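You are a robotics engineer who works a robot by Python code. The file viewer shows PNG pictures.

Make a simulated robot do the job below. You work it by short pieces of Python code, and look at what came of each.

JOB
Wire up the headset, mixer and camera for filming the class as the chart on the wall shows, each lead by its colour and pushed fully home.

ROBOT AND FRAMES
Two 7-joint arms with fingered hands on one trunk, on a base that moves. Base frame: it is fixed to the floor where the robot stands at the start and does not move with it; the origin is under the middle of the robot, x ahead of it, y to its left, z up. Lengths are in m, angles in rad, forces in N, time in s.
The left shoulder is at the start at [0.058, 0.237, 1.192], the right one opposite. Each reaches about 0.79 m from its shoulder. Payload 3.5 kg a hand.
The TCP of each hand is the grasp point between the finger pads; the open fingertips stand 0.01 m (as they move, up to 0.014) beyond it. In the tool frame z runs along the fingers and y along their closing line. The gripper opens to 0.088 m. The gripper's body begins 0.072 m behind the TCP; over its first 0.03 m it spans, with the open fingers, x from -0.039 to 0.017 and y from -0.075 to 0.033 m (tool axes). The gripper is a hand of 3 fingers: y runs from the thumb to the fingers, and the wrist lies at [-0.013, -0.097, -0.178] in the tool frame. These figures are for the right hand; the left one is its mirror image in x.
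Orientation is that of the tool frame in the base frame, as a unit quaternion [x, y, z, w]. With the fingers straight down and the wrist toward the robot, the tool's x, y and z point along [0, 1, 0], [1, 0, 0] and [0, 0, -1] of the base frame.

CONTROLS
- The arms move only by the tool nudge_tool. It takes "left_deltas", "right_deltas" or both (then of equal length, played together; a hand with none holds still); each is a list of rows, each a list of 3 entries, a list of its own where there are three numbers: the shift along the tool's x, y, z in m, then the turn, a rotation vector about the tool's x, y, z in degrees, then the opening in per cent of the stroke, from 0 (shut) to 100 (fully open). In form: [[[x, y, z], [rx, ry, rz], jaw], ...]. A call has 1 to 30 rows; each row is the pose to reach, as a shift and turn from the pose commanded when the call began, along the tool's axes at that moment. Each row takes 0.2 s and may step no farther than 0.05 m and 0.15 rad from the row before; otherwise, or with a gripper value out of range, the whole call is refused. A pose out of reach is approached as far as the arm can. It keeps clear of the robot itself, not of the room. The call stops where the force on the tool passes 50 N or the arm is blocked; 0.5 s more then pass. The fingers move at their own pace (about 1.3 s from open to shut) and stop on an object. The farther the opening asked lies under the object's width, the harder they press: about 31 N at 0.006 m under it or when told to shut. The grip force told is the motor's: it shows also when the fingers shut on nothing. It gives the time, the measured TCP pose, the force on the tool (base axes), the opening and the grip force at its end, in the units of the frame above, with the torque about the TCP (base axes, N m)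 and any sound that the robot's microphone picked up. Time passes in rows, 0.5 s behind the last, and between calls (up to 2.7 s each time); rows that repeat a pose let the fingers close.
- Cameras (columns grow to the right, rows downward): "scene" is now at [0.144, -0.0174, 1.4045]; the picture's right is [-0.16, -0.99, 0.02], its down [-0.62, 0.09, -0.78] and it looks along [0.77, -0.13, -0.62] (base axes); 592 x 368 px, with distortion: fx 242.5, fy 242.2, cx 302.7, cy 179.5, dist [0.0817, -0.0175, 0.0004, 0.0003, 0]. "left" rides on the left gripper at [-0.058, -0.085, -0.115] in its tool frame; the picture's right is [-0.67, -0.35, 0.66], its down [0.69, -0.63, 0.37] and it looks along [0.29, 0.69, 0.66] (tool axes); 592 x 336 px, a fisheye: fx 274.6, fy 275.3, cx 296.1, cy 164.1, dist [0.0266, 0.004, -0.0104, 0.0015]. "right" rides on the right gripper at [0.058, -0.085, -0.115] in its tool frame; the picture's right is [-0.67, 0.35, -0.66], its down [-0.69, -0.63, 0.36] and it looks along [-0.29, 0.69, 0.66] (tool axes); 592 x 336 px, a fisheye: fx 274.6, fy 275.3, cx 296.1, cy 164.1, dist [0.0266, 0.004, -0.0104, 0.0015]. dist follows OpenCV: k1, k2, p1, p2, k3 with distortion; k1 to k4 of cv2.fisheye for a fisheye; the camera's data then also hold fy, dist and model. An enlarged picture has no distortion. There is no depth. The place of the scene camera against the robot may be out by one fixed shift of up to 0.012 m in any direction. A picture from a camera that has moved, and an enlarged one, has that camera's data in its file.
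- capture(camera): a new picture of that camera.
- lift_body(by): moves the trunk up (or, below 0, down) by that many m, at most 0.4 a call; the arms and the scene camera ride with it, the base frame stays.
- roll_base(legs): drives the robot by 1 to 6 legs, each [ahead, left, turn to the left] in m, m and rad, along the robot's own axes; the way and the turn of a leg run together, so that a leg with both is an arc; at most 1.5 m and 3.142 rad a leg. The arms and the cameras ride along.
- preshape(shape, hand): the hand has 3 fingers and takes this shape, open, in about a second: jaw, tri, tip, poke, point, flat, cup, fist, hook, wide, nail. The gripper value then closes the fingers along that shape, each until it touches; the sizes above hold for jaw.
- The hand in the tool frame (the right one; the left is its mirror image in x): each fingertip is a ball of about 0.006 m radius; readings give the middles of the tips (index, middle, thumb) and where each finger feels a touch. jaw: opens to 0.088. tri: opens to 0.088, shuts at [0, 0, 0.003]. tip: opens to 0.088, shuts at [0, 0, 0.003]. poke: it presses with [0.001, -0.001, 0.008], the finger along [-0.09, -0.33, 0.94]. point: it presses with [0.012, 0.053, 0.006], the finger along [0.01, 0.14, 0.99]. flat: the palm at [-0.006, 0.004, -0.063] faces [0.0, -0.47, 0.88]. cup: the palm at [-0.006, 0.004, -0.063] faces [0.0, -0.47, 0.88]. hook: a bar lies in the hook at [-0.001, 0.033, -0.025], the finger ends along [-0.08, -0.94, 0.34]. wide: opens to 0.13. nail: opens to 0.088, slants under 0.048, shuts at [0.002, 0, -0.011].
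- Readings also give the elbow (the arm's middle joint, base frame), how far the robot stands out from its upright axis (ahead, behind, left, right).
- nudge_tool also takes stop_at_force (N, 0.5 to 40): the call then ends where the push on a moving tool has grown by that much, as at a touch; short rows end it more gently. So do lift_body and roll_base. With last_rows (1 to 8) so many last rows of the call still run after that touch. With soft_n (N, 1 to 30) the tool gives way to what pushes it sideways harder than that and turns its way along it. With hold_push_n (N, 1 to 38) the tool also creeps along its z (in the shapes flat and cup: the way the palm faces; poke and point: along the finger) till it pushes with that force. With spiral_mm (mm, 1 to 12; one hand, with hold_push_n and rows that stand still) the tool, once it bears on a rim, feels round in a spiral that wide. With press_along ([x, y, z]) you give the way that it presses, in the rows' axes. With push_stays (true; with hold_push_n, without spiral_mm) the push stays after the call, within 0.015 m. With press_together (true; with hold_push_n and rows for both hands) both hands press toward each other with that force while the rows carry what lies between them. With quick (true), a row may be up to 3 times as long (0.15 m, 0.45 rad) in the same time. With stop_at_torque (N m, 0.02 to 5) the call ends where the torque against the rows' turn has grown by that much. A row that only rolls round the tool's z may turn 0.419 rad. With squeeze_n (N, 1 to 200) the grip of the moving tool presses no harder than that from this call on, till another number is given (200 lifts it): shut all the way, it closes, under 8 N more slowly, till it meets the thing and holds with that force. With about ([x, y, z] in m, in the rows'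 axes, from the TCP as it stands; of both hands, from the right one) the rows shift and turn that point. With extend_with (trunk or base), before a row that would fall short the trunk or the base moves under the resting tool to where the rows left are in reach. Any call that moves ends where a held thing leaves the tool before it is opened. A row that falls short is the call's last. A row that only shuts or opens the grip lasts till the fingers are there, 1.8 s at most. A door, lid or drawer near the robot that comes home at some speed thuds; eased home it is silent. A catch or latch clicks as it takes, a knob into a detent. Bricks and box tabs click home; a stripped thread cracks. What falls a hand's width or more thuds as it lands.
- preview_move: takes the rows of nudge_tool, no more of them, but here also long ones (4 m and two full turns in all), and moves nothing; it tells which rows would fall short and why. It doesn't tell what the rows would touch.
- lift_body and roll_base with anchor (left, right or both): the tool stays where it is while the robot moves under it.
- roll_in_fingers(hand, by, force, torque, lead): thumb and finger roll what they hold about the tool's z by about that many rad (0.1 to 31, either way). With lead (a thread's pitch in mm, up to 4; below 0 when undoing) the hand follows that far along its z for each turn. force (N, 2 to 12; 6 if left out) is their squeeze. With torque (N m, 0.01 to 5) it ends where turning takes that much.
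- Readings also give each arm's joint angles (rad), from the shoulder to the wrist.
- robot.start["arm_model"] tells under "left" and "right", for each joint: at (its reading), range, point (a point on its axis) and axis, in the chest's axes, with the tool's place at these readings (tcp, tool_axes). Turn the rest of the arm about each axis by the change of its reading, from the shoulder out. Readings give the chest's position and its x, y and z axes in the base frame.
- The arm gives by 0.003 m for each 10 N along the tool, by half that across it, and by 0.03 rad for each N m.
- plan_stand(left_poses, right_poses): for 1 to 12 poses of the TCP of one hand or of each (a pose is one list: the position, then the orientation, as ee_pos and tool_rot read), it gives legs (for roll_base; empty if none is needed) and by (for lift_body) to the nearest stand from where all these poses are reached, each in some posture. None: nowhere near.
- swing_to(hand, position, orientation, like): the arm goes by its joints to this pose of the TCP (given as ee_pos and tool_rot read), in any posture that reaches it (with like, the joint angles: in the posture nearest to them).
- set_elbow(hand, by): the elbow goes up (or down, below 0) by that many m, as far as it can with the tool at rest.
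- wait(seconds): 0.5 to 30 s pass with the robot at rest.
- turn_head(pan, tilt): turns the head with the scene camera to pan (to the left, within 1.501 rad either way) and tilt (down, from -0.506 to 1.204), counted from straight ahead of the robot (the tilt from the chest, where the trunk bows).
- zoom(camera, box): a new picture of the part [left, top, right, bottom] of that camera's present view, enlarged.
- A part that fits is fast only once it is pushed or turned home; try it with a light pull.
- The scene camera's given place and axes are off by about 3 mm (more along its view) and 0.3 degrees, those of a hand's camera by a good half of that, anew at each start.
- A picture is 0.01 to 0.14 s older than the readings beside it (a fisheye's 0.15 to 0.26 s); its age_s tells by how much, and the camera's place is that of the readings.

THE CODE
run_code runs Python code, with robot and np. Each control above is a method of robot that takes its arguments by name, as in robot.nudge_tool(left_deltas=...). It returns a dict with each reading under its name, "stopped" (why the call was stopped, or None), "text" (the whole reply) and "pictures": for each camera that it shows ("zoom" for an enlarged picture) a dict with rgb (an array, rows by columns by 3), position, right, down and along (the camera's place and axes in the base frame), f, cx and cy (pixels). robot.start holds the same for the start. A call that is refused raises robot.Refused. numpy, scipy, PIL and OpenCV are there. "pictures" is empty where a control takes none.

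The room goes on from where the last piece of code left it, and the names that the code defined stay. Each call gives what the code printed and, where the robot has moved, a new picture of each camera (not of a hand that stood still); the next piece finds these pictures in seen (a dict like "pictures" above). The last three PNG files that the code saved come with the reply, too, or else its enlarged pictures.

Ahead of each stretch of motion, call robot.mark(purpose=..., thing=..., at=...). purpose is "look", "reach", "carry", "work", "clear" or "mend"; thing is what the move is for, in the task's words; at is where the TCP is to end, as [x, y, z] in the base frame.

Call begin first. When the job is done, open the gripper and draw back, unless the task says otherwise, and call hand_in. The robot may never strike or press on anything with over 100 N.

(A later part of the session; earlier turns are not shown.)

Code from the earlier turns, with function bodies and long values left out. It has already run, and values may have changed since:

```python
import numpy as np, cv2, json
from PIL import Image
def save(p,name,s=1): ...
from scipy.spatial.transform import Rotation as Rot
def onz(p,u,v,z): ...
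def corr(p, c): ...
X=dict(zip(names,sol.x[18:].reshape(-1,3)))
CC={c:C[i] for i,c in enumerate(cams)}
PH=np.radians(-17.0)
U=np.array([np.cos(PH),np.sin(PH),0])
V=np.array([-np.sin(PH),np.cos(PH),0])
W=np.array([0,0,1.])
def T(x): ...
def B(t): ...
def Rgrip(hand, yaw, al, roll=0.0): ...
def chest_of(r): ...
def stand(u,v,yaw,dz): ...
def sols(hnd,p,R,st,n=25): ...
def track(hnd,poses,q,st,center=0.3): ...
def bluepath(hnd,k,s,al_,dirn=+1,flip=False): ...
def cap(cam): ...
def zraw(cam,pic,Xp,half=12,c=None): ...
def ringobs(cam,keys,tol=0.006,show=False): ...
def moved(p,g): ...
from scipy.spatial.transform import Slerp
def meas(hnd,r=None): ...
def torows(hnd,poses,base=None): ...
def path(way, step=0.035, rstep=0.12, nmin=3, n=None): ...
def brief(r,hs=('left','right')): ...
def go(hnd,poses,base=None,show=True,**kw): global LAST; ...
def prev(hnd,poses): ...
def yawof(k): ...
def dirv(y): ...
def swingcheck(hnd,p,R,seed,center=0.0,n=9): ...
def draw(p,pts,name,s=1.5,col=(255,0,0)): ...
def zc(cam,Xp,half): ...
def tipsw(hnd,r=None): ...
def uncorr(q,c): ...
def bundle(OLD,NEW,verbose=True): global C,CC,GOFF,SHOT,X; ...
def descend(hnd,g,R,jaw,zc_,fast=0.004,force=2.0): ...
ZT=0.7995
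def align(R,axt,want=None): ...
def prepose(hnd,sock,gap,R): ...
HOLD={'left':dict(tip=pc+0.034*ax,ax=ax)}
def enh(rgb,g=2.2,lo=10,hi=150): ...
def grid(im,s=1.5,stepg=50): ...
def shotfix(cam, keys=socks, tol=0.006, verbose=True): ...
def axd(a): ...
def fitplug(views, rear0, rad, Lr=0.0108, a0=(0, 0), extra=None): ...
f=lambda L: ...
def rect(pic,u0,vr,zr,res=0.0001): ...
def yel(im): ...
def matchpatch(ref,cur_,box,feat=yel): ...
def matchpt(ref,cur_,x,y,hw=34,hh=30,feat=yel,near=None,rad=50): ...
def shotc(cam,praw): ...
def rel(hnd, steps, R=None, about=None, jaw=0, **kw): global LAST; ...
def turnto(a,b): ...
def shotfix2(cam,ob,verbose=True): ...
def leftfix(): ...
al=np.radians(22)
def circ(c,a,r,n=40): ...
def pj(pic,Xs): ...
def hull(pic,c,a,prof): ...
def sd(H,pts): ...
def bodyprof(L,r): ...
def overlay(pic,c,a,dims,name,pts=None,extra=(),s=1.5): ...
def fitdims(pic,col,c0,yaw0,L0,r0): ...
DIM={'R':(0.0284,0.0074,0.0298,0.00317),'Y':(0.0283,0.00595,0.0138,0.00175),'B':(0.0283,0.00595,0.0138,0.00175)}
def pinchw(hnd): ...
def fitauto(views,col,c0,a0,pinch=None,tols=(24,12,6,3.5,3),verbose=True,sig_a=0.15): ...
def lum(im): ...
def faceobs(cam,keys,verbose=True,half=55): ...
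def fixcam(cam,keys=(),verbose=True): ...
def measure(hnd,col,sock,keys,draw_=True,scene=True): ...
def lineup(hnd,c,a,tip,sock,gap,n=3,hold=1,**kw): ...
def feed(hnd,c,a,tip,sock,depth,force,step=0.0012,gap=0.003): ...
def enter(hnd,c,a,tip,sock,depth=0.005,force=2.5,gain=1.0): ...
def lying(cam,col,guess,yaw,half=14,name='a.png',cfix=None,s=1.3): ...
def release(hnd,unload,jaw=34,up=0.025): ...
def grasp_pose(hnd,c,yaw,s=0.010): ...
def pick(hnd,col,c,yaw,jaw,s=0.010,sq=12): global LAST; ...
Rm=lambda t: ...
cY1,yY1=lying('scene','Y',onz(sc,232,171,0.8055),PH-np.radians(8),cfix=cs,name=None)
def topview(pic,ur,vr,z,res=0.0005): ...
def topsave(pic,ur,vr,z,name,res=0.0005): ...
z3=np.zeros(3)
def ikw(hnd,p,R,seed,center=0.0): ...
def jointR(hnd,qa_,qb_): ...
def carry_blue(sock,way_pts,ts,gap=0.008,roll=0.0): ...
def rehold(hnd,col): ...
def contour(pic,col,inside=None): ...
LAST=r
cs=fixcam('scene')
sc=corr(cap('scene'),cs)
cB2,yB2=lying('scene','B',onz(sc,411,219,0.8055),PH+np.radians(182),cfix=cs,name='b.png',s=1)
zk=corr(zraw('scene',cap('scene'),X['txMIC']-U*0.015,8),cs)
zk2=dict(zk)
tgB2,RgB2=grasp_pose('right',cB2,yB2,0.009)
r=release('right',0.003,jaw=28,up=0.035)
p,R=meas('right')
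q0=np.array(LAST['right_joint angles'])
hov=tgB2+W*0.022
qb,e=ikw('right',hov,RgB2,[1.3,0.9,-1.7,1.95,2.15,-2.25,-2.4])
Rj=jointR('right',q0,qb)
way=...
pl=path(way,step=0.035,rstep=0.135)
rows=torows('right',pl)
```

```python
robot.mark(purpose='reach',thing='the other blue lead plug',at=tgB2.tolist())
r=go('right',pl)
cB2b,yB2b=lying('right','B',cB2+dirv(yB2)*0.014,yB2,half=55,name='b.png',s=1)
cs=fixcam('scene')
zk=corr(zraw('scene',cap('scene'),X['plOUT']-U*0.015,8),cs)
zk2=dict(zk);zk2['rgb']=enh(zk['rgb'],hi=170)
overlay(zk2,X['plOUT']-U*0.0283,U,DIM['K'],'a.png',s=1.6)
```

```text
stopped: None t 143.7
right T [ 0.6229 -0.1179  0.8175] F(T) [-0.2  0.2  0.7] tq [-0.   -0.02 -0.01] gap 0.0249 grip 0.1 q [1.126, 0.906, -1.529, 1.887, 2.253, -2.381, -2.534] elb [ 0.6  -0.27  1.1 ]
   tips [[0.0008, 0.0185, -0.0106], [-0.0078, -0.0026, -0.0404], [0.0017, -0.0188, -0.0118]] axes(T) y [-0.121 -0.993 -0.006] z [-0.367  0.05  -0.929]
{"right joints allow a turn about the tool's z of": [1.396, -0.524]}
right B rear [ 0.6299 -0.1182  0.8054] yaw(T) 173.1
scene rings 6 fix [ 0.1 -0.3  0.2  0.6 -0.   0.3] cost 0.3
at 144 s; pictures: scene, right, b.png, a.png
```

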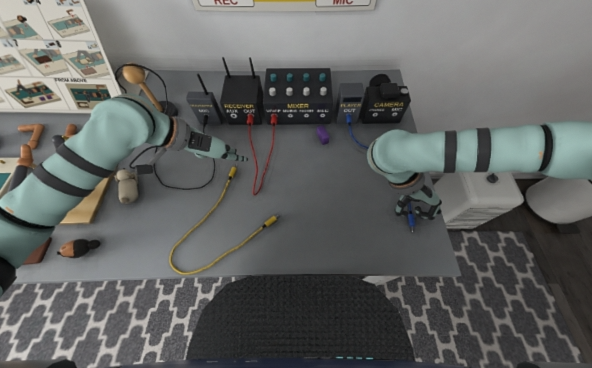

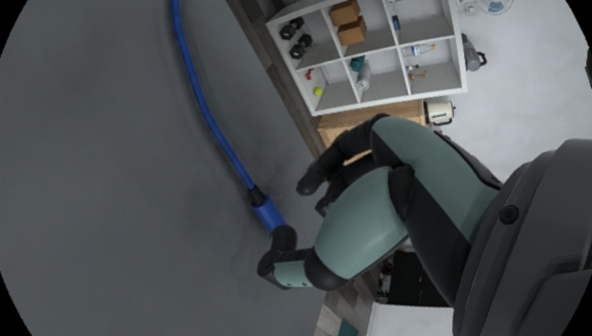

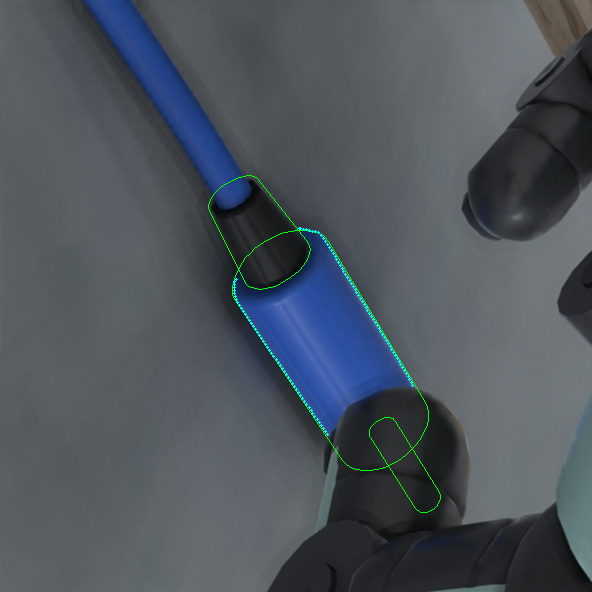

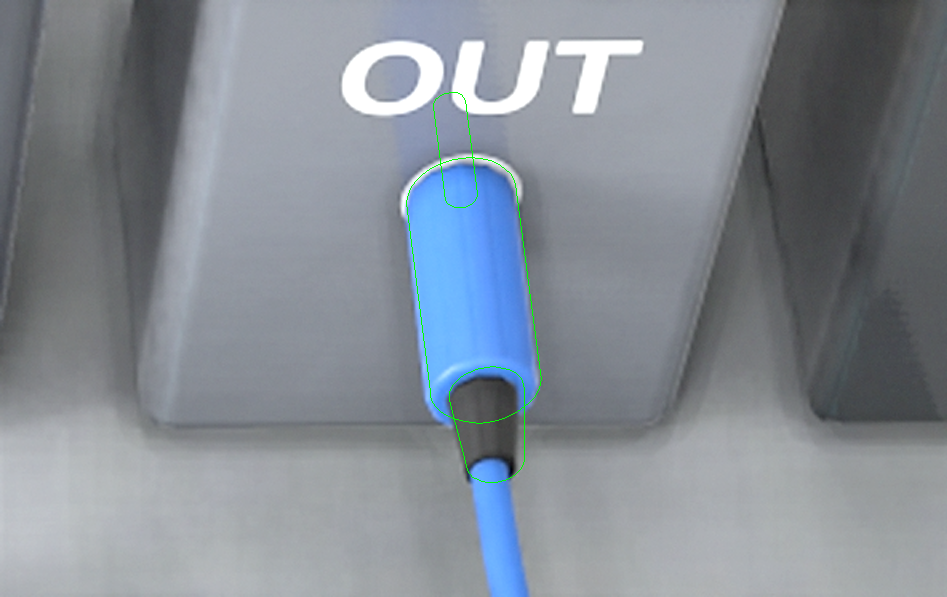

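```python
CRsock=CC['right'].copy();CRpick=CRsock-np.array([1.0,4.0,0.5,-0.5,1.0,0.5])*1e-3
CC['right']=CRpick
cB2b,yB2b=lying('right','B',cB2+dirv(yB2)*0.014,yB2,half=55,name=None)
cB=(cB2*0.3+cB2b*0.7)
pick('right','B',cB,yB2,28,s=0.008)
zs=corr(robot.zoom(camera='scene',box=[260,105,440,260])['pictures']['zoom'],cs)
topsave(zs,(0.55,0.95),(-0.2,0.28),ZT+0.002,'a.png',0.0006)
```

```text
right B rear [ 0.6338 -0.1202  0.8054] yaw(T) 173.0
stopped: stopped in row 8 (right hand): the force on the tool changed by as much as was asked; the commanded pose now lies on the row's line, as far along as the tool got t 145.7
right T [ 0.6248 -0.1188  0.797 ] F(T) [-1.1 -0.1  1. ] tq [-0.   -0.02  0.01] gap 0.0249 grip 0.0 q [1.084, 0.871, -1.524, 1.833, 2.199, -2.377, -2.566] elb [ 0.59 -0.27  1.09]
   tips [[0.0008, 0.0185, -0.0106], [-0.0078, -0.0026, -0.0404], [0.0017, -0.0188, -0.0118]] axes(T) y [-0.111 -0.994  0.003] z [-0.372  0.038 -0.927]
{'right_touch': [[0.0038, 0.0163, -0.0035], None, None], "right joints allow a turn about the tool's z of": [3.665, -0.524], 'stopped in row 8 (right hand)': "the force on the tool changed by as much as was asked; the commanded pose now lies on the row's line, as far along as the tool got"}
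stopped: None t 148.0
right T [ 0.6244 -0.1191  0.7967] F(T) [0.2 0.1 4.5] tq [ 0.02 -0.03  0.01] gap 0.0064 grip 11.6 q [1.082, 0.873, -1.524, 1.833, 2.197, -2.375, -2.566] elb [ 0.59 -0.27  1.09]
   tips [[0.0034, 0.0065, -0.0108], [-0.0071, -0.0015, -0.0491], [0.0018, -0.0136, -0.0114]] axes(T) y [-0.111 -0.994  0.003] z [-0.372  0.038 -0.927]
{'left_mean force': [-0.29, -0.13, -0.05], 'right_mean force': [0.25, 0.28, 3.61], 'right_touch': [[0.0016, 0.0028, -0.0082], None, [0.0003, -0.0072, -0.0094]], "right joints allow a turn about the tool's z of": [3.665, -0.524]}
rear [ 0.6335 -0.1178  0.8042] yaw,pitch [172.7  -0.3] +- [0.4 0.3] offs [array([ 0. ,  0. , -0.1])] n [(181, 67)] cost 5.5 pinch off (array([-0. , -0.1,  0.3]), np.float64(4.7))
{'tip': array([-0.0335, -0.0029,  0.0057]), 'ax': array([-0.9252, -0.0158,  0.3792]), 'rear': array([ 0.0054, -0.0023, -0.0103])}
at 148 s; pictures: scene, right, c.png, a.png
```

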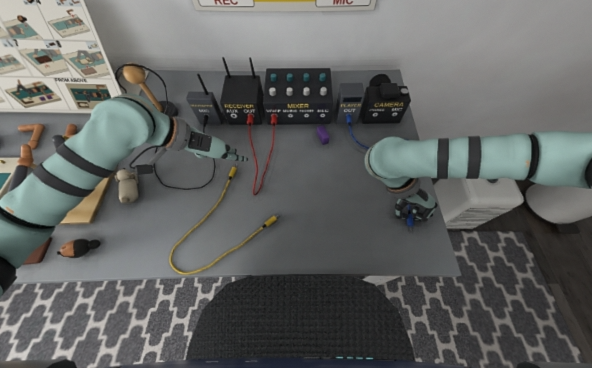

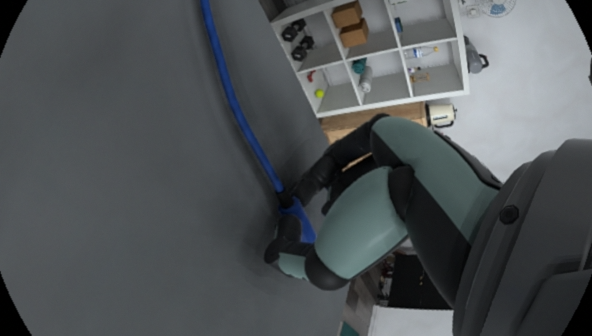

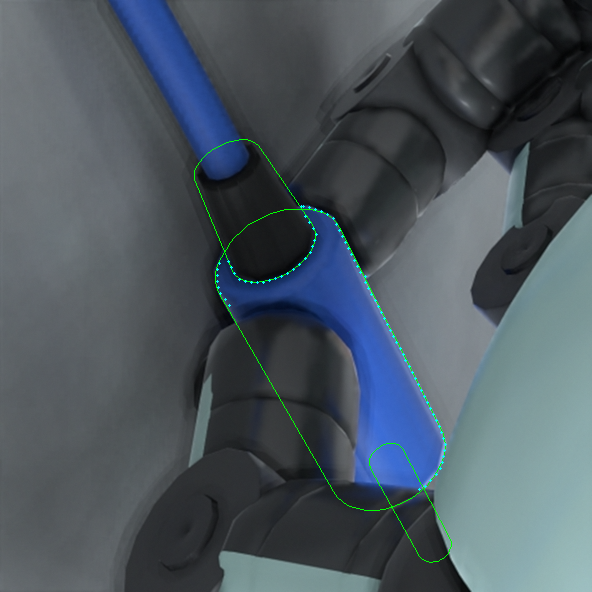

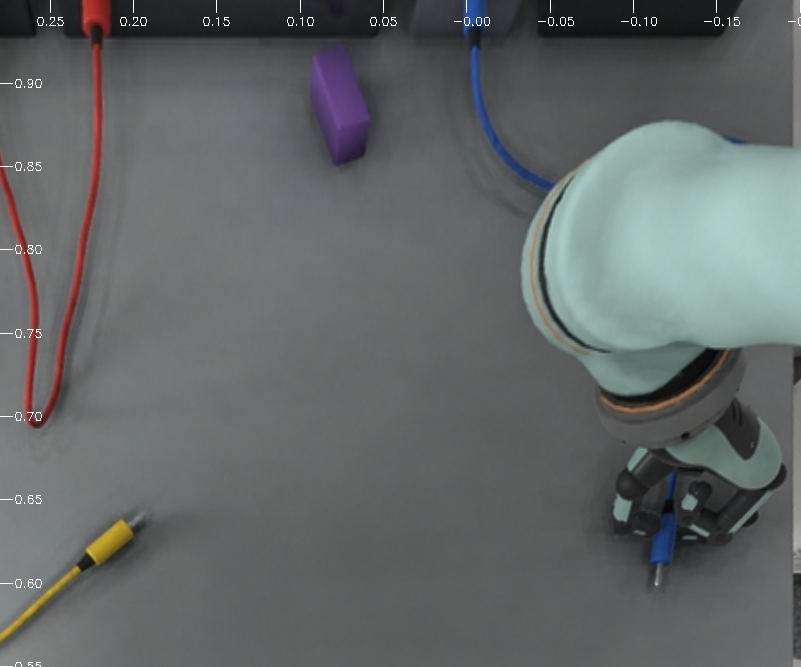

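```python
p,R=meas('right');fw=dirv(yB2)
robot.mark(purpose='mend',thing='the other blue lead plug',at=(p+fw*0.004).tolist())
r=rel('right',[(W*0.0012,z3,22),(W*0.0015+fw*0.002,z3,22),(W*0.001+fw*0.004,z3,22)])
r=robot.nudge_tool(right_deltas=[[[0,0,0],[0,0,0],0]]*3,squeeze_n=12,hold_push_n=3,press_along=(R.T@-W).tolist());LAST=r;brief(r,('right',))
HOLD['right']['rear']=HOLD['right']['rear']-0.004*HOLD['right']['ax']
rehold('right','B')
```

```text
stopped: None t 149.1
right T [ 0.6188 -0.118   0.7984] F(T) [-0.6 -0.4  0.3] tq [-0.02 -0.07  0.01] gap 0.0209 grip 0.1 q [1.084, 0.874, -1.529, 1.848, 2.199, -2.372, -2.553] elb [ 0.59 -0.27  1.09]
   tips [[0.0024, 0.0145, -0.0098], [-0.0065, -0.0022, -0.0459], [0.0011, -0.018, -0.0122]] axes(T) y [-0.111 -0.994  0.004] z [-0.374  0.038 -0.927]
{"right joints allow a turn about the tool's z of": [3.665, -0.524]}
stopped: None t 151.4
right T [ 0.6191 -0.1183  0.797 ] F(T) [-0.4 -1.1  4.3] tq [-0.02 -0.03  0.  ] gap 0.008 grip 12.0 q [1.082, 0.873, -1.529, 1.847, 2.196, -2.372, -2.553] elb [ 0.59 -0.27  1.09]
   tips [[0.0033, 0.0071, -0.0114], [-0.0069, -0.0014, -0.0493], [0.0023, -0.0125, -0.0124]] axes(T) y [-0.11  -0.994  0.003] z [-0.37   0.039 -0.928]
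{'left_mean force': [-0.02, -0.07, -0.13], 'right_mean force': [0.11, -0.55, 3.09], 'right_touch': [[0.0016, 0.004, -0.0076], None, [0.0005, -0.0071, -0.0089]], "right joints allow a turn about the tool's z of": [3.665, -0.524]}
rear [ 0.6321 -0.1177  0.8059] yaw,pitch [174.5  -0.2] +- [0.3 0.3] offs [array([0. , 0.1, 0.4])] n [(217, 68)] cost 10.8 pinch off (array([-0. , -0.3, -1.6]), np.float64(8.8))
{'tip': array([-0.0304, -0.0014,  0.0028]), 'ax': array([-0.9264,  0.0139,  0.3762]), 'rear': array([ 0.0086, -0.002 , -0.0131])}
at 152 s; pictures: scene, right, 1091_zoom.png
```

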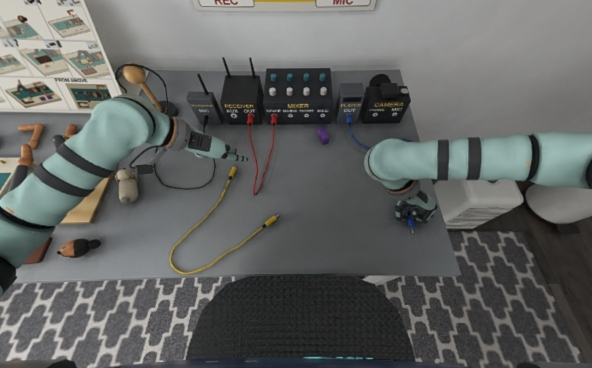

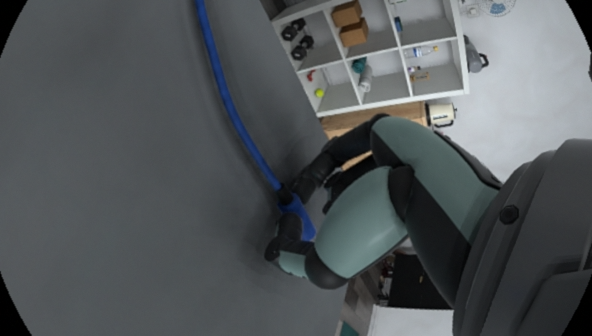

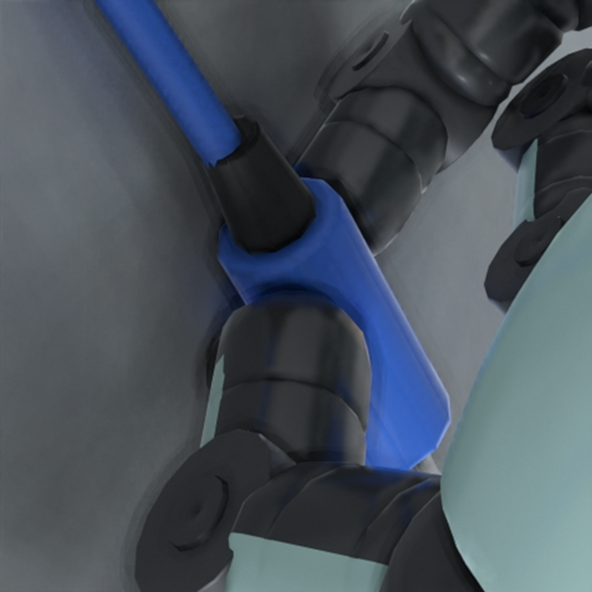

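```python
ROLL=np.radians(10)
p,R=meas('right');q0=np.array(LAST['right_joint angles'])
pp,Rp=prepose('right','MUSIC',0.010,Rot.from_rotvec(U*ROLL).as_matrix()@Rgrip('right',PH,al))
qs,e=ikw('right',pp,Rp,[1.18,0.23,-0.89,0.9,1.7,-1.07,-0.88]);print(qs.round(2),e);Rj=jointR('right',q0,qs)
way=[(p+W*0.006,R,0)]+[(B(w),Rj(t),0) for w,t in zip([(0.612,-0.108,0.835),(0.603,-0.05,0.855),(0.612,0.03,0.862),(0.64,0.10,0.865),(0.69,0.145,0.865)],[0.03,0.2,0.42,0.62,0.8])]
pl=[(p+W*0.006,R,0)]+path(way,step=0.03,rstep=0.13);print(len(pl))
prev('right',pl)
robot.mark(purpose='carry',thing='the blue lead plug to the mixer MUSIC socket',at=pp.tolist())
r=go('right',pl)
zs=corr(robot.zoom(camera='scene',box=[260,105,440,260])['pictures']['zoom'],cs);save(zs,'a.png',1.4)
rehold('right','B')
```

```text
[ 0.99  0.32 -0.86  1.06  1.6  -0.83 -0.94] 9.863567490115597e-06
24
every row is in reach
right fingertips at the last pose, as now bent (base frame): [[0.693, -0.056, 0.871], [0.687, -0.061, 0.911], [0.699, -0.075, 0.876]]
stopped: None t 157.0
right T [0.6904 0.1442 0.8631] F(T) [-0.2  0.9 -1. ] tq [-0.    0.01 -0.04] gap 0.0066 grip 5.4 q [0.932, 0.663, -1.117, 1.979, 1.408, -1.178, -0.6] elb [ 0.59 -0.22  1.03]
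   tips [[0.0029, 0.0077, -0.01], [-0.0069, -0.0014, -0.0493], [0.0023, -0.0125, -0.0124]] axes(T) y [-0.495  0.854 -0.162] z [ 0.451  0.093 -0.888]
{'right_touch': [[0.0033, 0.0034, -0.0095], None, [0.0016, -0.0071, -0.0115]], "right joints allow a turn about the tool's z of": [1.92, -4.712]}
rear [0.6772 0.1359 0.8686] yaw,pitch [35.4 11.8] +- [0.3 0.5] offs [array([-0.1,  0.2, -0.3])] n [(177, 62)] cost 6.4 pinch off (array([ 0.3, -0.8,  1.2]), np.float64(9.2))
{'tip': array([-0.0292,  0.001 , -0.0019]), 'ax': array([-0.9713,  0.0553,  0.2313]), 'rear': array([ 0.0117, -0.0013, -0.0116])}
at 157 s; pictures: scene, right, a.png
```

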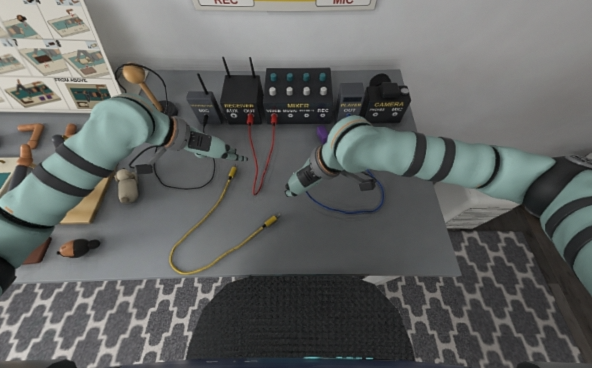

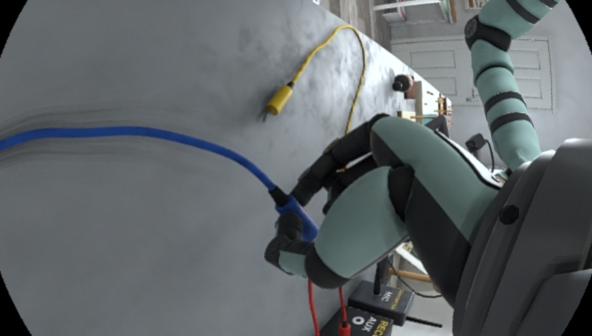

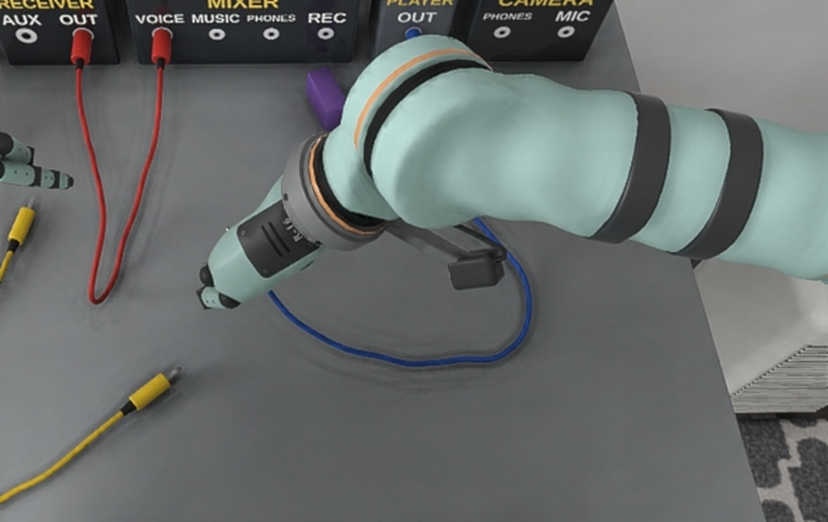

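```python
CC['right']=CRsock.copy()
ROFF=-0.004*U
p,R=meas('right')
pp,Rp=prepose('right','MUSIC',0.008,Rot.from_rotvec(U*ROLL).as_matrix()@Rgrip('right',PH,al));pp=pp+ROFF+W*0.0015
sl=Slerp([0,1],Rot.from_matrix([R,Rp]));Rm=lambda t:sl(t).as_matrix()
pl=path([(p,R,0),(B([0.765,0.160,0.858]),Rm(0.7),0),(pp-U*0.05+W*0.008-V*0.003,Rp,0),(pp,Rp,0)],step=0.024)
prev('right',pl)
r=go('right',pl+[pl[-1]]*2)
HOLD['right']['rear']=HOLD['right']['rear']-meas('right')[1].T@ROFF
c,a,tip=measure('right','B','MUSIC',['MUSIC','PHONES'])
```

```text
every row is in reach
right fingertips at the last pose, as now bent (base frame): [[0.897, -0.086, 0.845], [0.892, -0.102, 0.883], [0.89, -0.105, 0.843]]
stopped: None t 160.0
right T [0.8876 0.1727 0.8323] F(T) [-0.6  0.1 -0.1] tq [-0.02 -0.03 -0.02] gap 0.0053 grip 5.5 q [1.052, 0.295, -0.86, 0.949, 1.745, -0.951, -0.895] elb [ 0.62 -0.12  1.03]
   tips [[0.0029, 0.0077, -0.01], [-0.0069, -0.0014, -0.0493], [0.0031, -0.012, -0.0129]] axes(T) y [0.051 0.984 0.168] z [ 0.234  0.152 -0.96 ]
{'left_mean force': [-0.11, -0.3, 0.21], 'right_mean force': [0.52, -0.01, -0.25], 'right_touch': [[0.0026, 0.0032, -0.0089], None, [0.0035, -0.0067, -0.009]], "right joints allow a turn about the tool's z of": [1.92, -0.524]}
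right face ties 45 median shift (v,z) mm [-0.4  0.3] [0.1 0.1]
right rings 2 fix [-0.4 -0.3  0.6  0.1  3.   2.9] cost 2.9
rear [0.8778 0.1706 0.8387] yaw,pitch [-1.8  4.3] +- [0.5 0.5] offs [array([ 0. ,  0. , -0.1])] n [(160, 59)] cost 4.8 pinch off (array([-0.1, -0.7,  0.9]), np.float64(4.8))
scene rings 1 fix [ 0.  -0.3 -0.1  0.7  0.   0.2] cost 0.1
rear [0.8773 0.1705 0.8385] yaw,pitch [-2.7  4.8] +- [0.3 0.4] offs [array([0.3, 0.1, 0.2]), array([-0.3, -0. , -0.3])] n [(149, 59), (86, 35)] cost 10.4 pinch off (array([-0.1, -0.4,  1. ]), np.float64(5.3))
tip->socket mm (u,v,z) [ 7.1  1.8 -2.7]
at 160 s; pictures: scene, right, a.png, b.png
```

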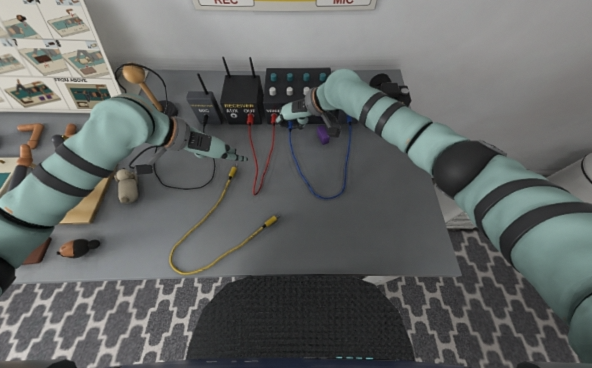

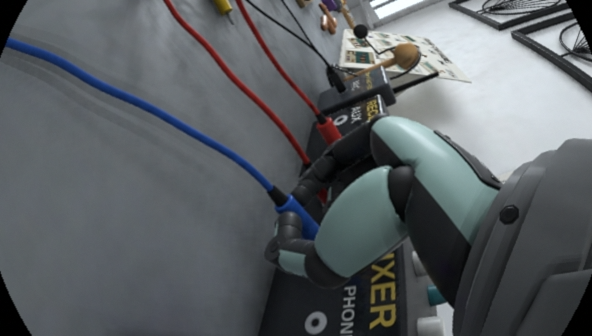

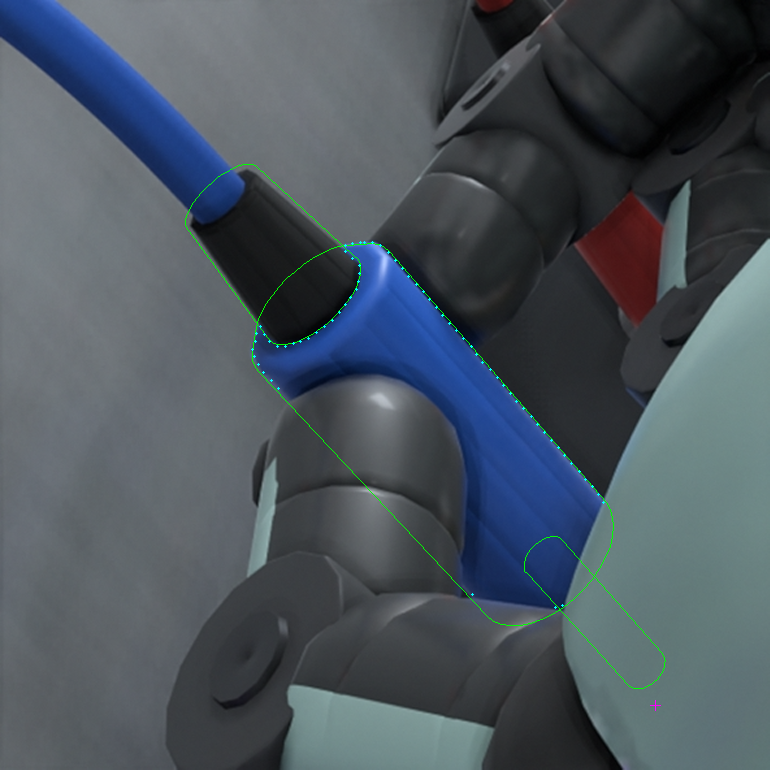

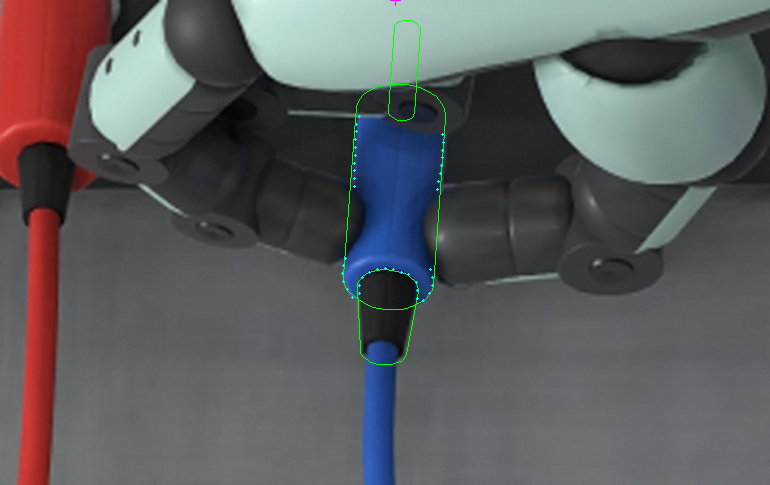

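```python
a_h=a.copy();a_h[2]*=0.6;a_h/=np.linalg.norm(a_h)
robot.mark(purpose='work',thing='the blue lead plug into the mixer MUSIC socket',at=(meas('right')[0]+0.021*U).tolist())
r=enter('right',c,a_h,tip,'MUSIC',depth=0.005,force=3)
c,a,tip=measure('right','B','MUSIC',['MUSIC','PHONES'])
```

```text
stopped: None t 161.9
right T [0.8989 0.174  0.8335] F(T) [-2.7  0.1  0.9] tq [-0.01 -0.01  0.  ] gap 0.0058 grip 11.4 q [1.126, 0.211, -0.799, 0.717, 1.878, -1.068, -1.042] elb [ 0.63 -0.09  1.05]
   tips [[0.0029, 0.0077, -0.01], [-0.0069, -0.0014, -0.0493], [0.0031, -0.012, -0.0129]] axes(T) y [0.014 0.986 0.166] z [ 0.183  0.161 -0.97 ]
{'right_touch': [[0.0013, 0.0047, -0.0075], None, [0.0016, -0.0067, -0.0086]], "right joints allow a turn about the tool's z of": [0.524, -0.175]}
right face ties 26 median shift (v,z) mm [1.1 0.1] [0.1 0.1]
right rings 2 fix [-0.4  0.7 -0.4 -0.7  1.6  1.7] cost 2.0
rear [0.8882 0.1708 0.8391] yaw,pitch [ 1.  -0.9] +- [0.5 0.4] offs [array([-0. , -0.1, -0.1])] n [(181, 62)] cost 6.1 pinch off (array([0. , 0.8, 1.9]), np.float64(7.8))
scene rings 2 fix [-0.  -0.3  0.2  0.5 -0.1  0.5] cost 0.1
rear [0.8885 0.1714 0.8385] yaw,pitch [-0.3 -0.2] +- [0.3 0.3] offs [array([ 0.1,  0.2, -0. ]), array([-0.1, -0.2, -0.1])] n [(176, 58), (98, 39)] cost 12.8 pinch off (array([0. , 0.5, 2.4]), np.float64(7.5))
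tip->socket mm (u,v,z) [-4.3 -0.8  1. ]
at 162 s; pictures: scene, right, a.png, b.png
```

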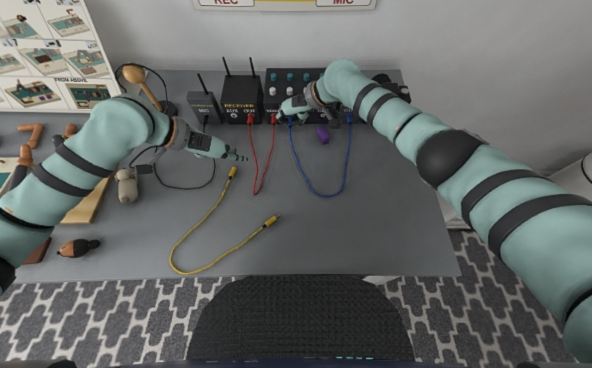

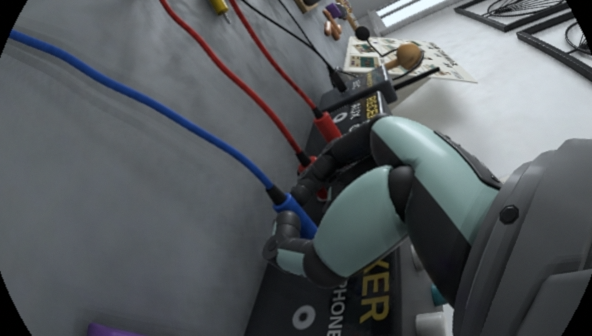

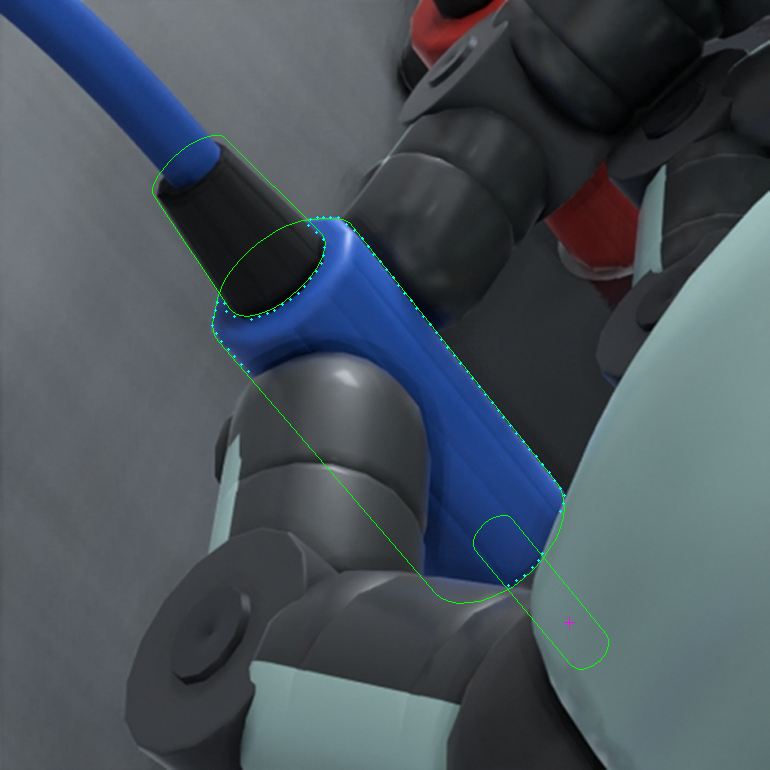

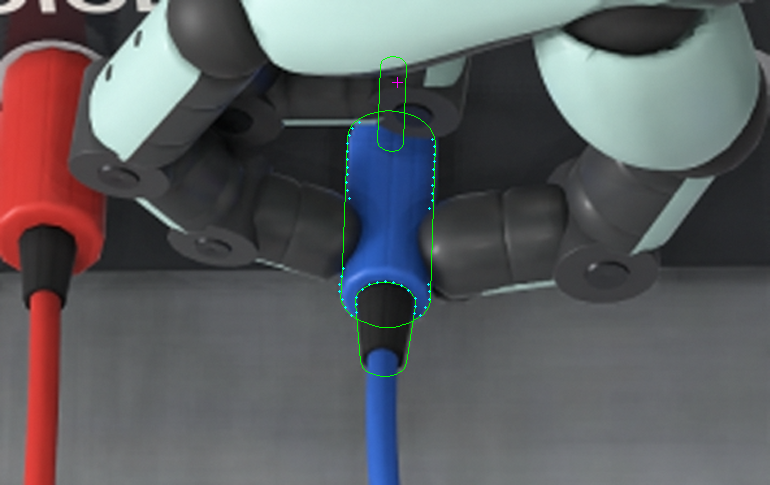

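```python
def seat(hnd,col,sock,keys,lean,n=14,dl=np.zeros(3)):
    global LAST
    p,R=meas(hnd);pw=pinchw(hnd);yax=R[:,1]*np.sign(R[:,1]@V)
    steps=[(U*0.001*i+dl*min(1,i/4),-yax*np.radians(lean)*np.clip((i-2)/5,0,1)) for i in range(1,n+1)]
    r=rel(hnd,steps,about=pw-p,stop_at_force=16,squeeze_n=22);print(r.get('heard'))
    p,R=meas(hnd)
    r=robot.nudge_tool(**{hnd+'_deltas':[[[0,0,0],[0,0,0],0]]*6},hold_push_n=18,squeeze_n=200,press_along=(R.T@U).tolist());LAST=r;brief(r,(hnd,))
    p,R=meas(hnd);HOLD[hnd]['ax']=R.T@U;HOLD[hnd]['rear']=R.T@(X[sock]-0.029*U-p)
    return measure(hnd,col,sock,keys)
c,a,tip=seat('right','B','MUSIC',['MUSIC','PHONES'],10,dl=-0.0005*V)
```

```text
stopped: None t 165.0
right T [0.9121 0.1748 0.8344] F(T) [-12.3  -0.2  -1.9] tq [ 0.03 -0.05  0.01] gap 0.005 grip 22.1 q [1.072, 0.244, -0.815, 0.836, 1.731, -0.892, -1.093] elb [ 0.62 -0.1   1.03]
   tips [[0.0031, 0.0076, -0.0102], [-0.0069, -0.0014, -0.0493], [0.0041, -0.0116, -0.0119]] axes(T) y [0.013 0.985 0.17 ] z [ 0.346  0.155 -0.925]
{'right_touch': [[0.0022, 0.0042, -0.0078], None, [0.004, -0.0072, -0.0094]], "right joints allow a turn about the tool's z of": [1.571, -0.349], 'heard': 'snap'}
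snap
stopped: None t 166.4
right T [0.9123 0.1751 0.8341] F(T) [-17.1  -1.6  -0.8] tq [ 0.01 -0.1   0.02] gap 0.004 grip 31.1 q [1.075, 0.237, -0.81, 0.82, 1.737, -0.894, -1.107] elb [ 0.62 -0.1   1.04]
   tips [[0.0029, 0.0075, -0.0112], [-0.0069, -0.0014, -0.0493], [0.0049, -0.011, -0.0119]] axes(T) y [0.011 0.985 0.17 ] z [ 0.348  0.155 -0.925]
{'left_mean force': [0.06, -0.01, -0.04], 'right_mean force': [-15.89, 4.08, -1.05], 'right_touch': [[0.0009, 0.0044, -0.008], None, [0.0034, -0.0066, -0.0093]], "right joints allow a turn about the tool's z of": [1.571, -0.349]}
right face ties 17 median shift (v,z) mm [0.8 0.4] [0.  0.1]
right rings 2 fix [-0.4  0.8  0.5 -1.4  0.   0.6] cost 1.6
rear [0.8985 0.1716 0.8392] yaw,pitch [-0.2 -0.9] +- [0.4 0.3] offs [array([-0. , -0.1, -0.2])] n [(201, 69)] cost 6.9 pinch off (array([0. , 1.2, 2.1]), np.float64(8.7))
scene rings 1 fix [ 0.  -0.3 -0.1  0.6  0.   0.2] cost 0.1
rear [0.8986 0.1717 0.8389] yaw,pitch [-1.  -0.6] +- [0.3 0.3] offs [array([ 0.1,  0.1, -0. ]), array([-0.1, -0.2, -0.1])] n [(199, 66), (80, 40)] cost 13.2 pinch off (array([0. , 1.2, 2.4]), np.float64(8.6))
tip->socket mm (u,v,z) [-14.3  -0.7   0.9]
at 166 s; pictures: scene, right, a.png, b.png
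```

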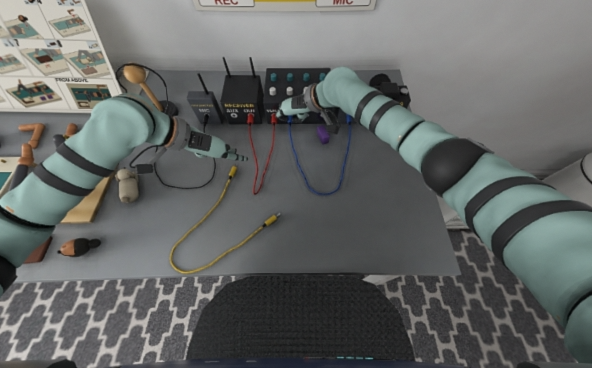

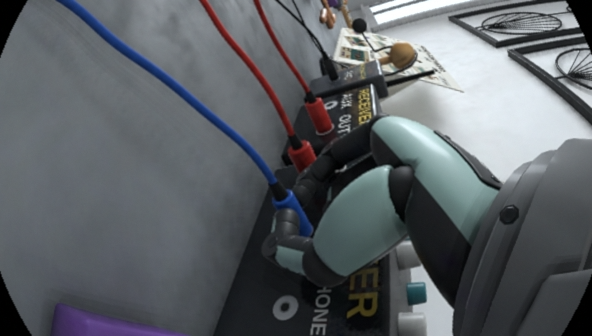

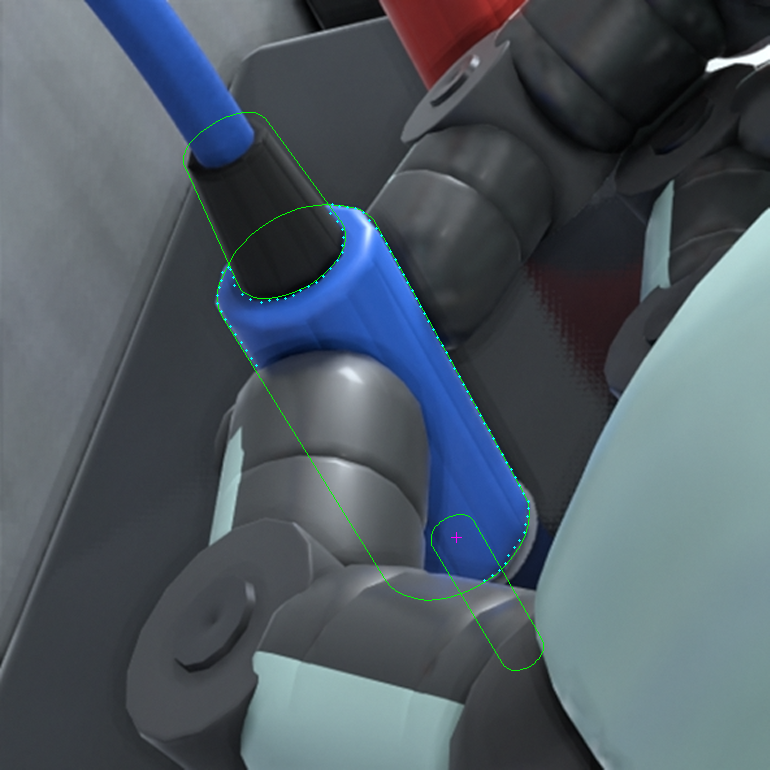

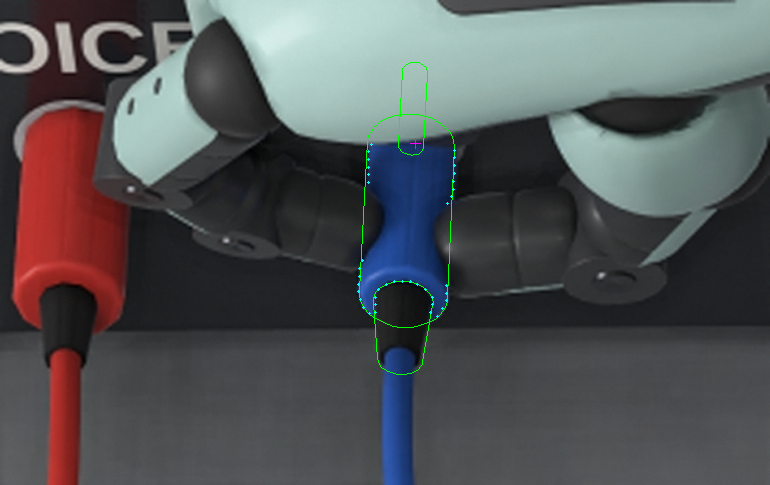

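```python
robot.mark(purpose='clear',thing='the blue lead plug',at=B([0.89,0.17,0.87]).tolist())
r=release('right',0.003,jaw=23,up=0.035)
cs=fixcam('scene');sc=corr(cap('scene'),cs)
cY2,yY2=lying('scene','Y',onz(sc,270,221,0.8055),PH-np.radians(40),cfix=cs,name='b.png',s=1)
CC['right']=CRpick.copy()
p,R=meas('right')
for a_deg in (22,14,6):
    al=np.radians(a_deg);tg,Rg=grasp_pose('right',cY2+ROFF,yY2,0.009)
    sl=Slerp([0,1],Rot.from_matrix([R,Rg]))
    pl=path([(p,R,24),(B([0.78,0.18,0.89]),sl(0.35).as_matrix(),28),(tg+W*0.05,Rg,28),(tg,Rg,28)])
    print(a_deg,T(tg),len(pl));prev('right',pl)
al=np.radians(22)
```

```text
stopped: None t 168.7
right T [0.8998 0.1727 0.8683] F(T) [ 0.7  0.  -0.4] tq [0.06 0.03 0.03] gap 0.0211 grip 0.1 q [1.068, 0.346, -0.857, 1.072, 1.651, -0.913, -0.86] elb [ 0.62 -0.13  1.04]
   tips [[0.0027, 0.0156, -0.0097], [-0.0068, -0.0025, -0.0403], [0.0024, -0.0168, -0.0112]] axes(T) y [0.015 0.986 0.168] z [ 0.347  0.153 -0.926]
{"right joints allow a turn about the tool's z of": [1.571, -0.698]}
scene rings 3 fix [-0.2 -0.4  0.4  0.5 -0.1  0.4] cost 1.1
scene Y rear [0.6139 0.2249 0.8054] yaw(T) -50.2
22 [0.6191 0.2139 0.7963] 12
every row is in reach
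right fingertips at the last pose, as now bent (base frame): [[0.669, 0.035, 0.805], [0.651, 0.03, 0.836], [0.639, 0.022, 0.806]]
14 [0.6182 0.2149 0.7956] 12
every row is in reach
right fingertips at the last pose, as now bent (base frame): [[0.669, 0.035, 0.805], [0.652, 0.026, 0.837], [0.639, 0.022, 0.806]]
6 [0.6173 0.216  0.7952] 12
every row is in reach
right fingertips at the last pose, as now bent (base frame): [[0.669, 0.035, 0.805], [0.654, 0.022, 0.836], [0.639, 0.022, 0.806]]
at 169 s; pictures: scene, right, b.png
```

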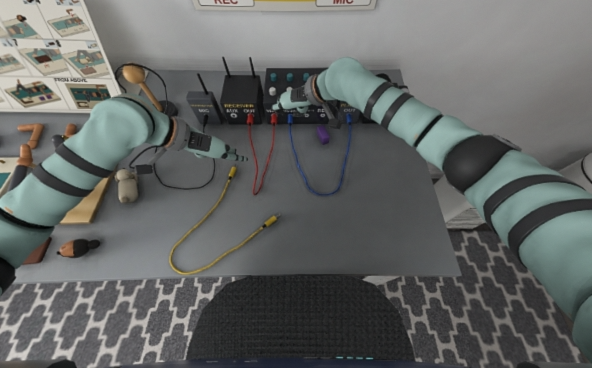

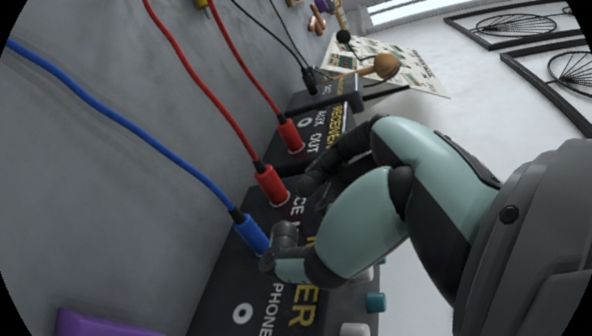

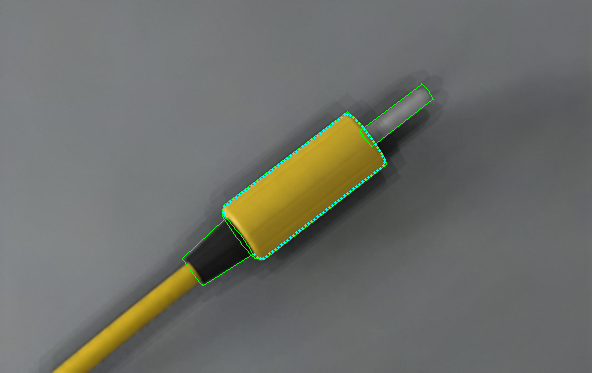

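```python
al=np.radians(23)
p,R=meas('right');tg,Rg=grasp_pose('right',cY2+ROFF,yY2,0.009);hov=tg+W*0.024
sl=Slerp([0,1],Rot.from_matrix([R,Rg]))
pl=path([(p,R,24),(B([0.78,0.18,0.895]),sl(0.35).as_matrix(),28),(hov+W*0.03+U*0.015,sl(0.95).as_matrix(),28),(hov,Rg,28)],step=0.03)
qs,mm,em,el=track('right',[(a_,b_) for a_,b_,_ in pl],np.array(LAST['right_joint angles']),chest_of(LAST),center=0.0);print(qs[-1].round(2),el[-1].round(2))
robot.mark(purpose='reach',thing='the yellow lead plug',at=tg.tolist())
r=go('right',pl)
cY2b,yY2b=lying('right','Y',cY2+dirv(yY2)*0.014,yY2,half=55,name='b.png',s=1)
```

```text
[ 0.57  0.09 -1.25  1.92  0.46 -2.06  1.26] [ 0.49 -0.08  0.92]
stopped: None t 171.8
right T [0.6204 0.2127 0.8204] F(T) [-0.2 -0.2  0.1] tq [-0.01 -0.01 -0.04] gap 0.0236 grip 0.0 q [0.543, 0.091, -1.25, 1.913, 0.412, -2.03, 1.227] elb [ 0.48 -0.09  0.91]
   tips [[0.0018, 0.0184, -0.0105], [-0.0068, -0.0025, -0.0403], [0.0025, -0.0194, -0.0112]] axes(T) y [0.768 0.641 0.004] z [ 0.256 -0.301 -0.919]
{"right joints allow a turn about the tool's z of": [0.524, -2.967]}
right Y rear [0.6089 0.2245 0.8054] yaw(T) -49.7
at 172 s; pictures: scene, right, b.png
```

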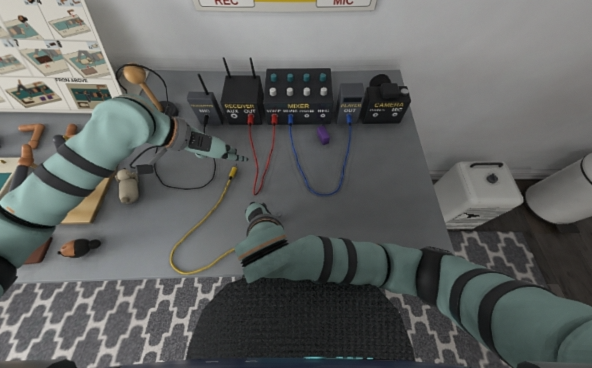

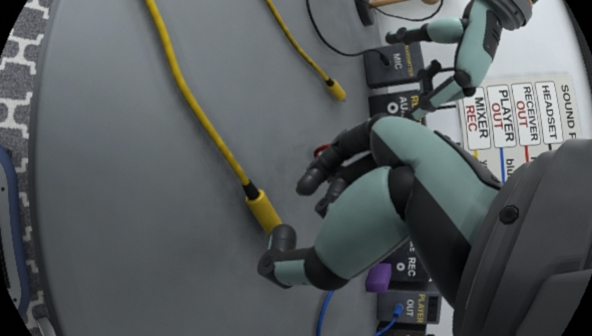

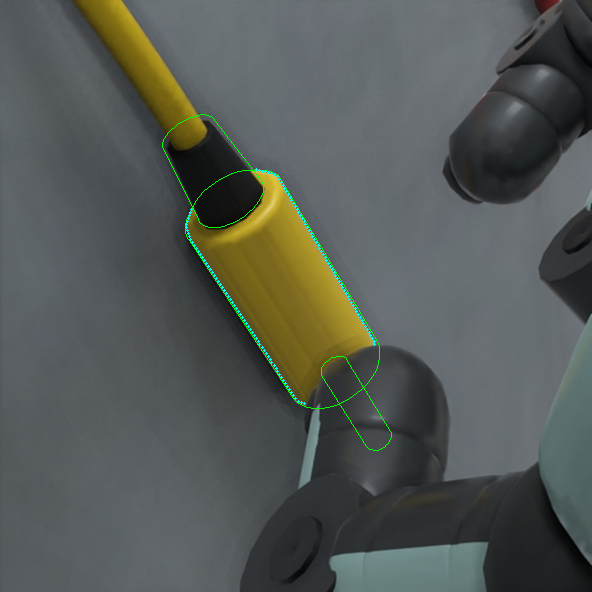

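```python
pick('right','Y',cY2b,yY2b,28,s=0.0095)
tg,Rg=grasp_pose('left',cY1,yY1,0.0095);hov=tg+W*0.022
p,R=meas('left')
robot.mark(purpose='reach',thing='the other yellow lead plug',at=tg.tolist())
pl=[(p+(hov-p)*t,Rg,j) for t,j in ((0.05,65),(0.2,42),(0.45,28),(0.72,28),(0.92,28),(1,28),(1,28))]
r=go('left',pl)
cY1b,yY1b=lying('left','Y',cY1+dirv(yY1)*0.014,yY1,half=55,name='b.png',s=1)
```

```text
stopped: stopped in row 10 (right hand): the force on the tool changed by as much as was asked; the commanded pose now lies on the row's line, as far along as the tool got t 174.2
right T [0.6184 0.2145 0.7967] F(T) [-0.4  0.8  0.6] tq [ 0.05 -0.03 -0.01] gap 0.0239 grip 0.0 q [0.546, 0.096, -1.283, 1.852, 0.379, -1.953, 1.236] elb [ 0.49 -0.09  0.92]
   tips [[0.0018, 0.0184, -0.0105], [-0.0068, -0.0025, -0.0403], [0.0025, -0.0194, -0.0112]] axes(T) y [ 0.768  0.641 -0.004] z [ 0.246 -0.3   -0.922]
{'right_touch': [[0.0055, 0.0151, -0.0046], None, None], "right joints allow a turn about the tool's z of": [0.524, -2.967], 'stopped in row 10 (right hand)': "the force on the tool changed by as much as was asked; the commanded pose now lies on the row's line, as far along as the tool got"}
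stopped: None t 175.9
right T [0.6184 0.2134 0.7957] F(T) [-0.4  0.6  1. ] tq [-0.02 -0.05 -0.01] gap 0.0086 grip 6.0 q [0.548, 0.099, -1.283, 1.852, 0.38, -1.944, 1.232] elb [ 0.48 -0.09  0.91]
   tips [[0.0032, 0.0079, -0.0115], [-0.0075, -0.003, -0.0444], [0.0018, -0.0119, -0.0123]] axes(T) y [ 0.763  0.646 -0.003] z [ 0.248 -0.297 -0.922]
{'left_mean force': [-0.11, -0.28, 0.14], 'right_mean force': [0.34, 0.31, 1.88], 'right_touch': [[0.0024, 0.0035, -0.009], None, [0.0019, -0.0082, -0.0117]], "right joints allow a turn about the tool's z of": [0.524, -2.793]}
rear [0.6082 0.2238 0.8058] yaw,pitch [-50.   -0.6] +- [0.4 0.4] offs [array([0.2, 0.2, 0.3])] n [(185, 70)] cost 7.2 pinch off (array([-0.9, -0.7, -1.3]), np.float64(8.6))
{'tip': array([-0.0291, -0.0013,  0.0017]), 'ax': array([-0.9177, -0.0046,  0.3972]), 'rear': array([ 0.0095, -0.0012, -0.015 ])}
stopped: None t 178.4
left T [0.7618 0.3207 0.818 ] F(T) [-0.2  1.1 -0.1] tq [0. 0. 0.] gap 0.025 grip 0.1 q [0.391, 0.738, -0.442, 1.778, 1.614, -1.285, -0.972] elb [0.47 0.57 0.97]
   tips [[-0.0025, 0.0189, -0.0113], [0.008, -0.0032, -0.0401], [-0.001, -0.0189, -0.012]] axes(T) y [-0.124 -0.992 -0.002] z [ 0.384 -0.046 -0.922]
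{'right_touch': [[0.003, 0.0039, -0.0086], None, [0.0022, -0.0077, -0.0119]], "left joints allow a turn about the tool's z of": [4.538, -1.571]}
left Y rear [0.7458 0.3255 0.8054] yaw(T) -13.2
at 178 s; pictures: scene, right, left, c.png, b.png
```

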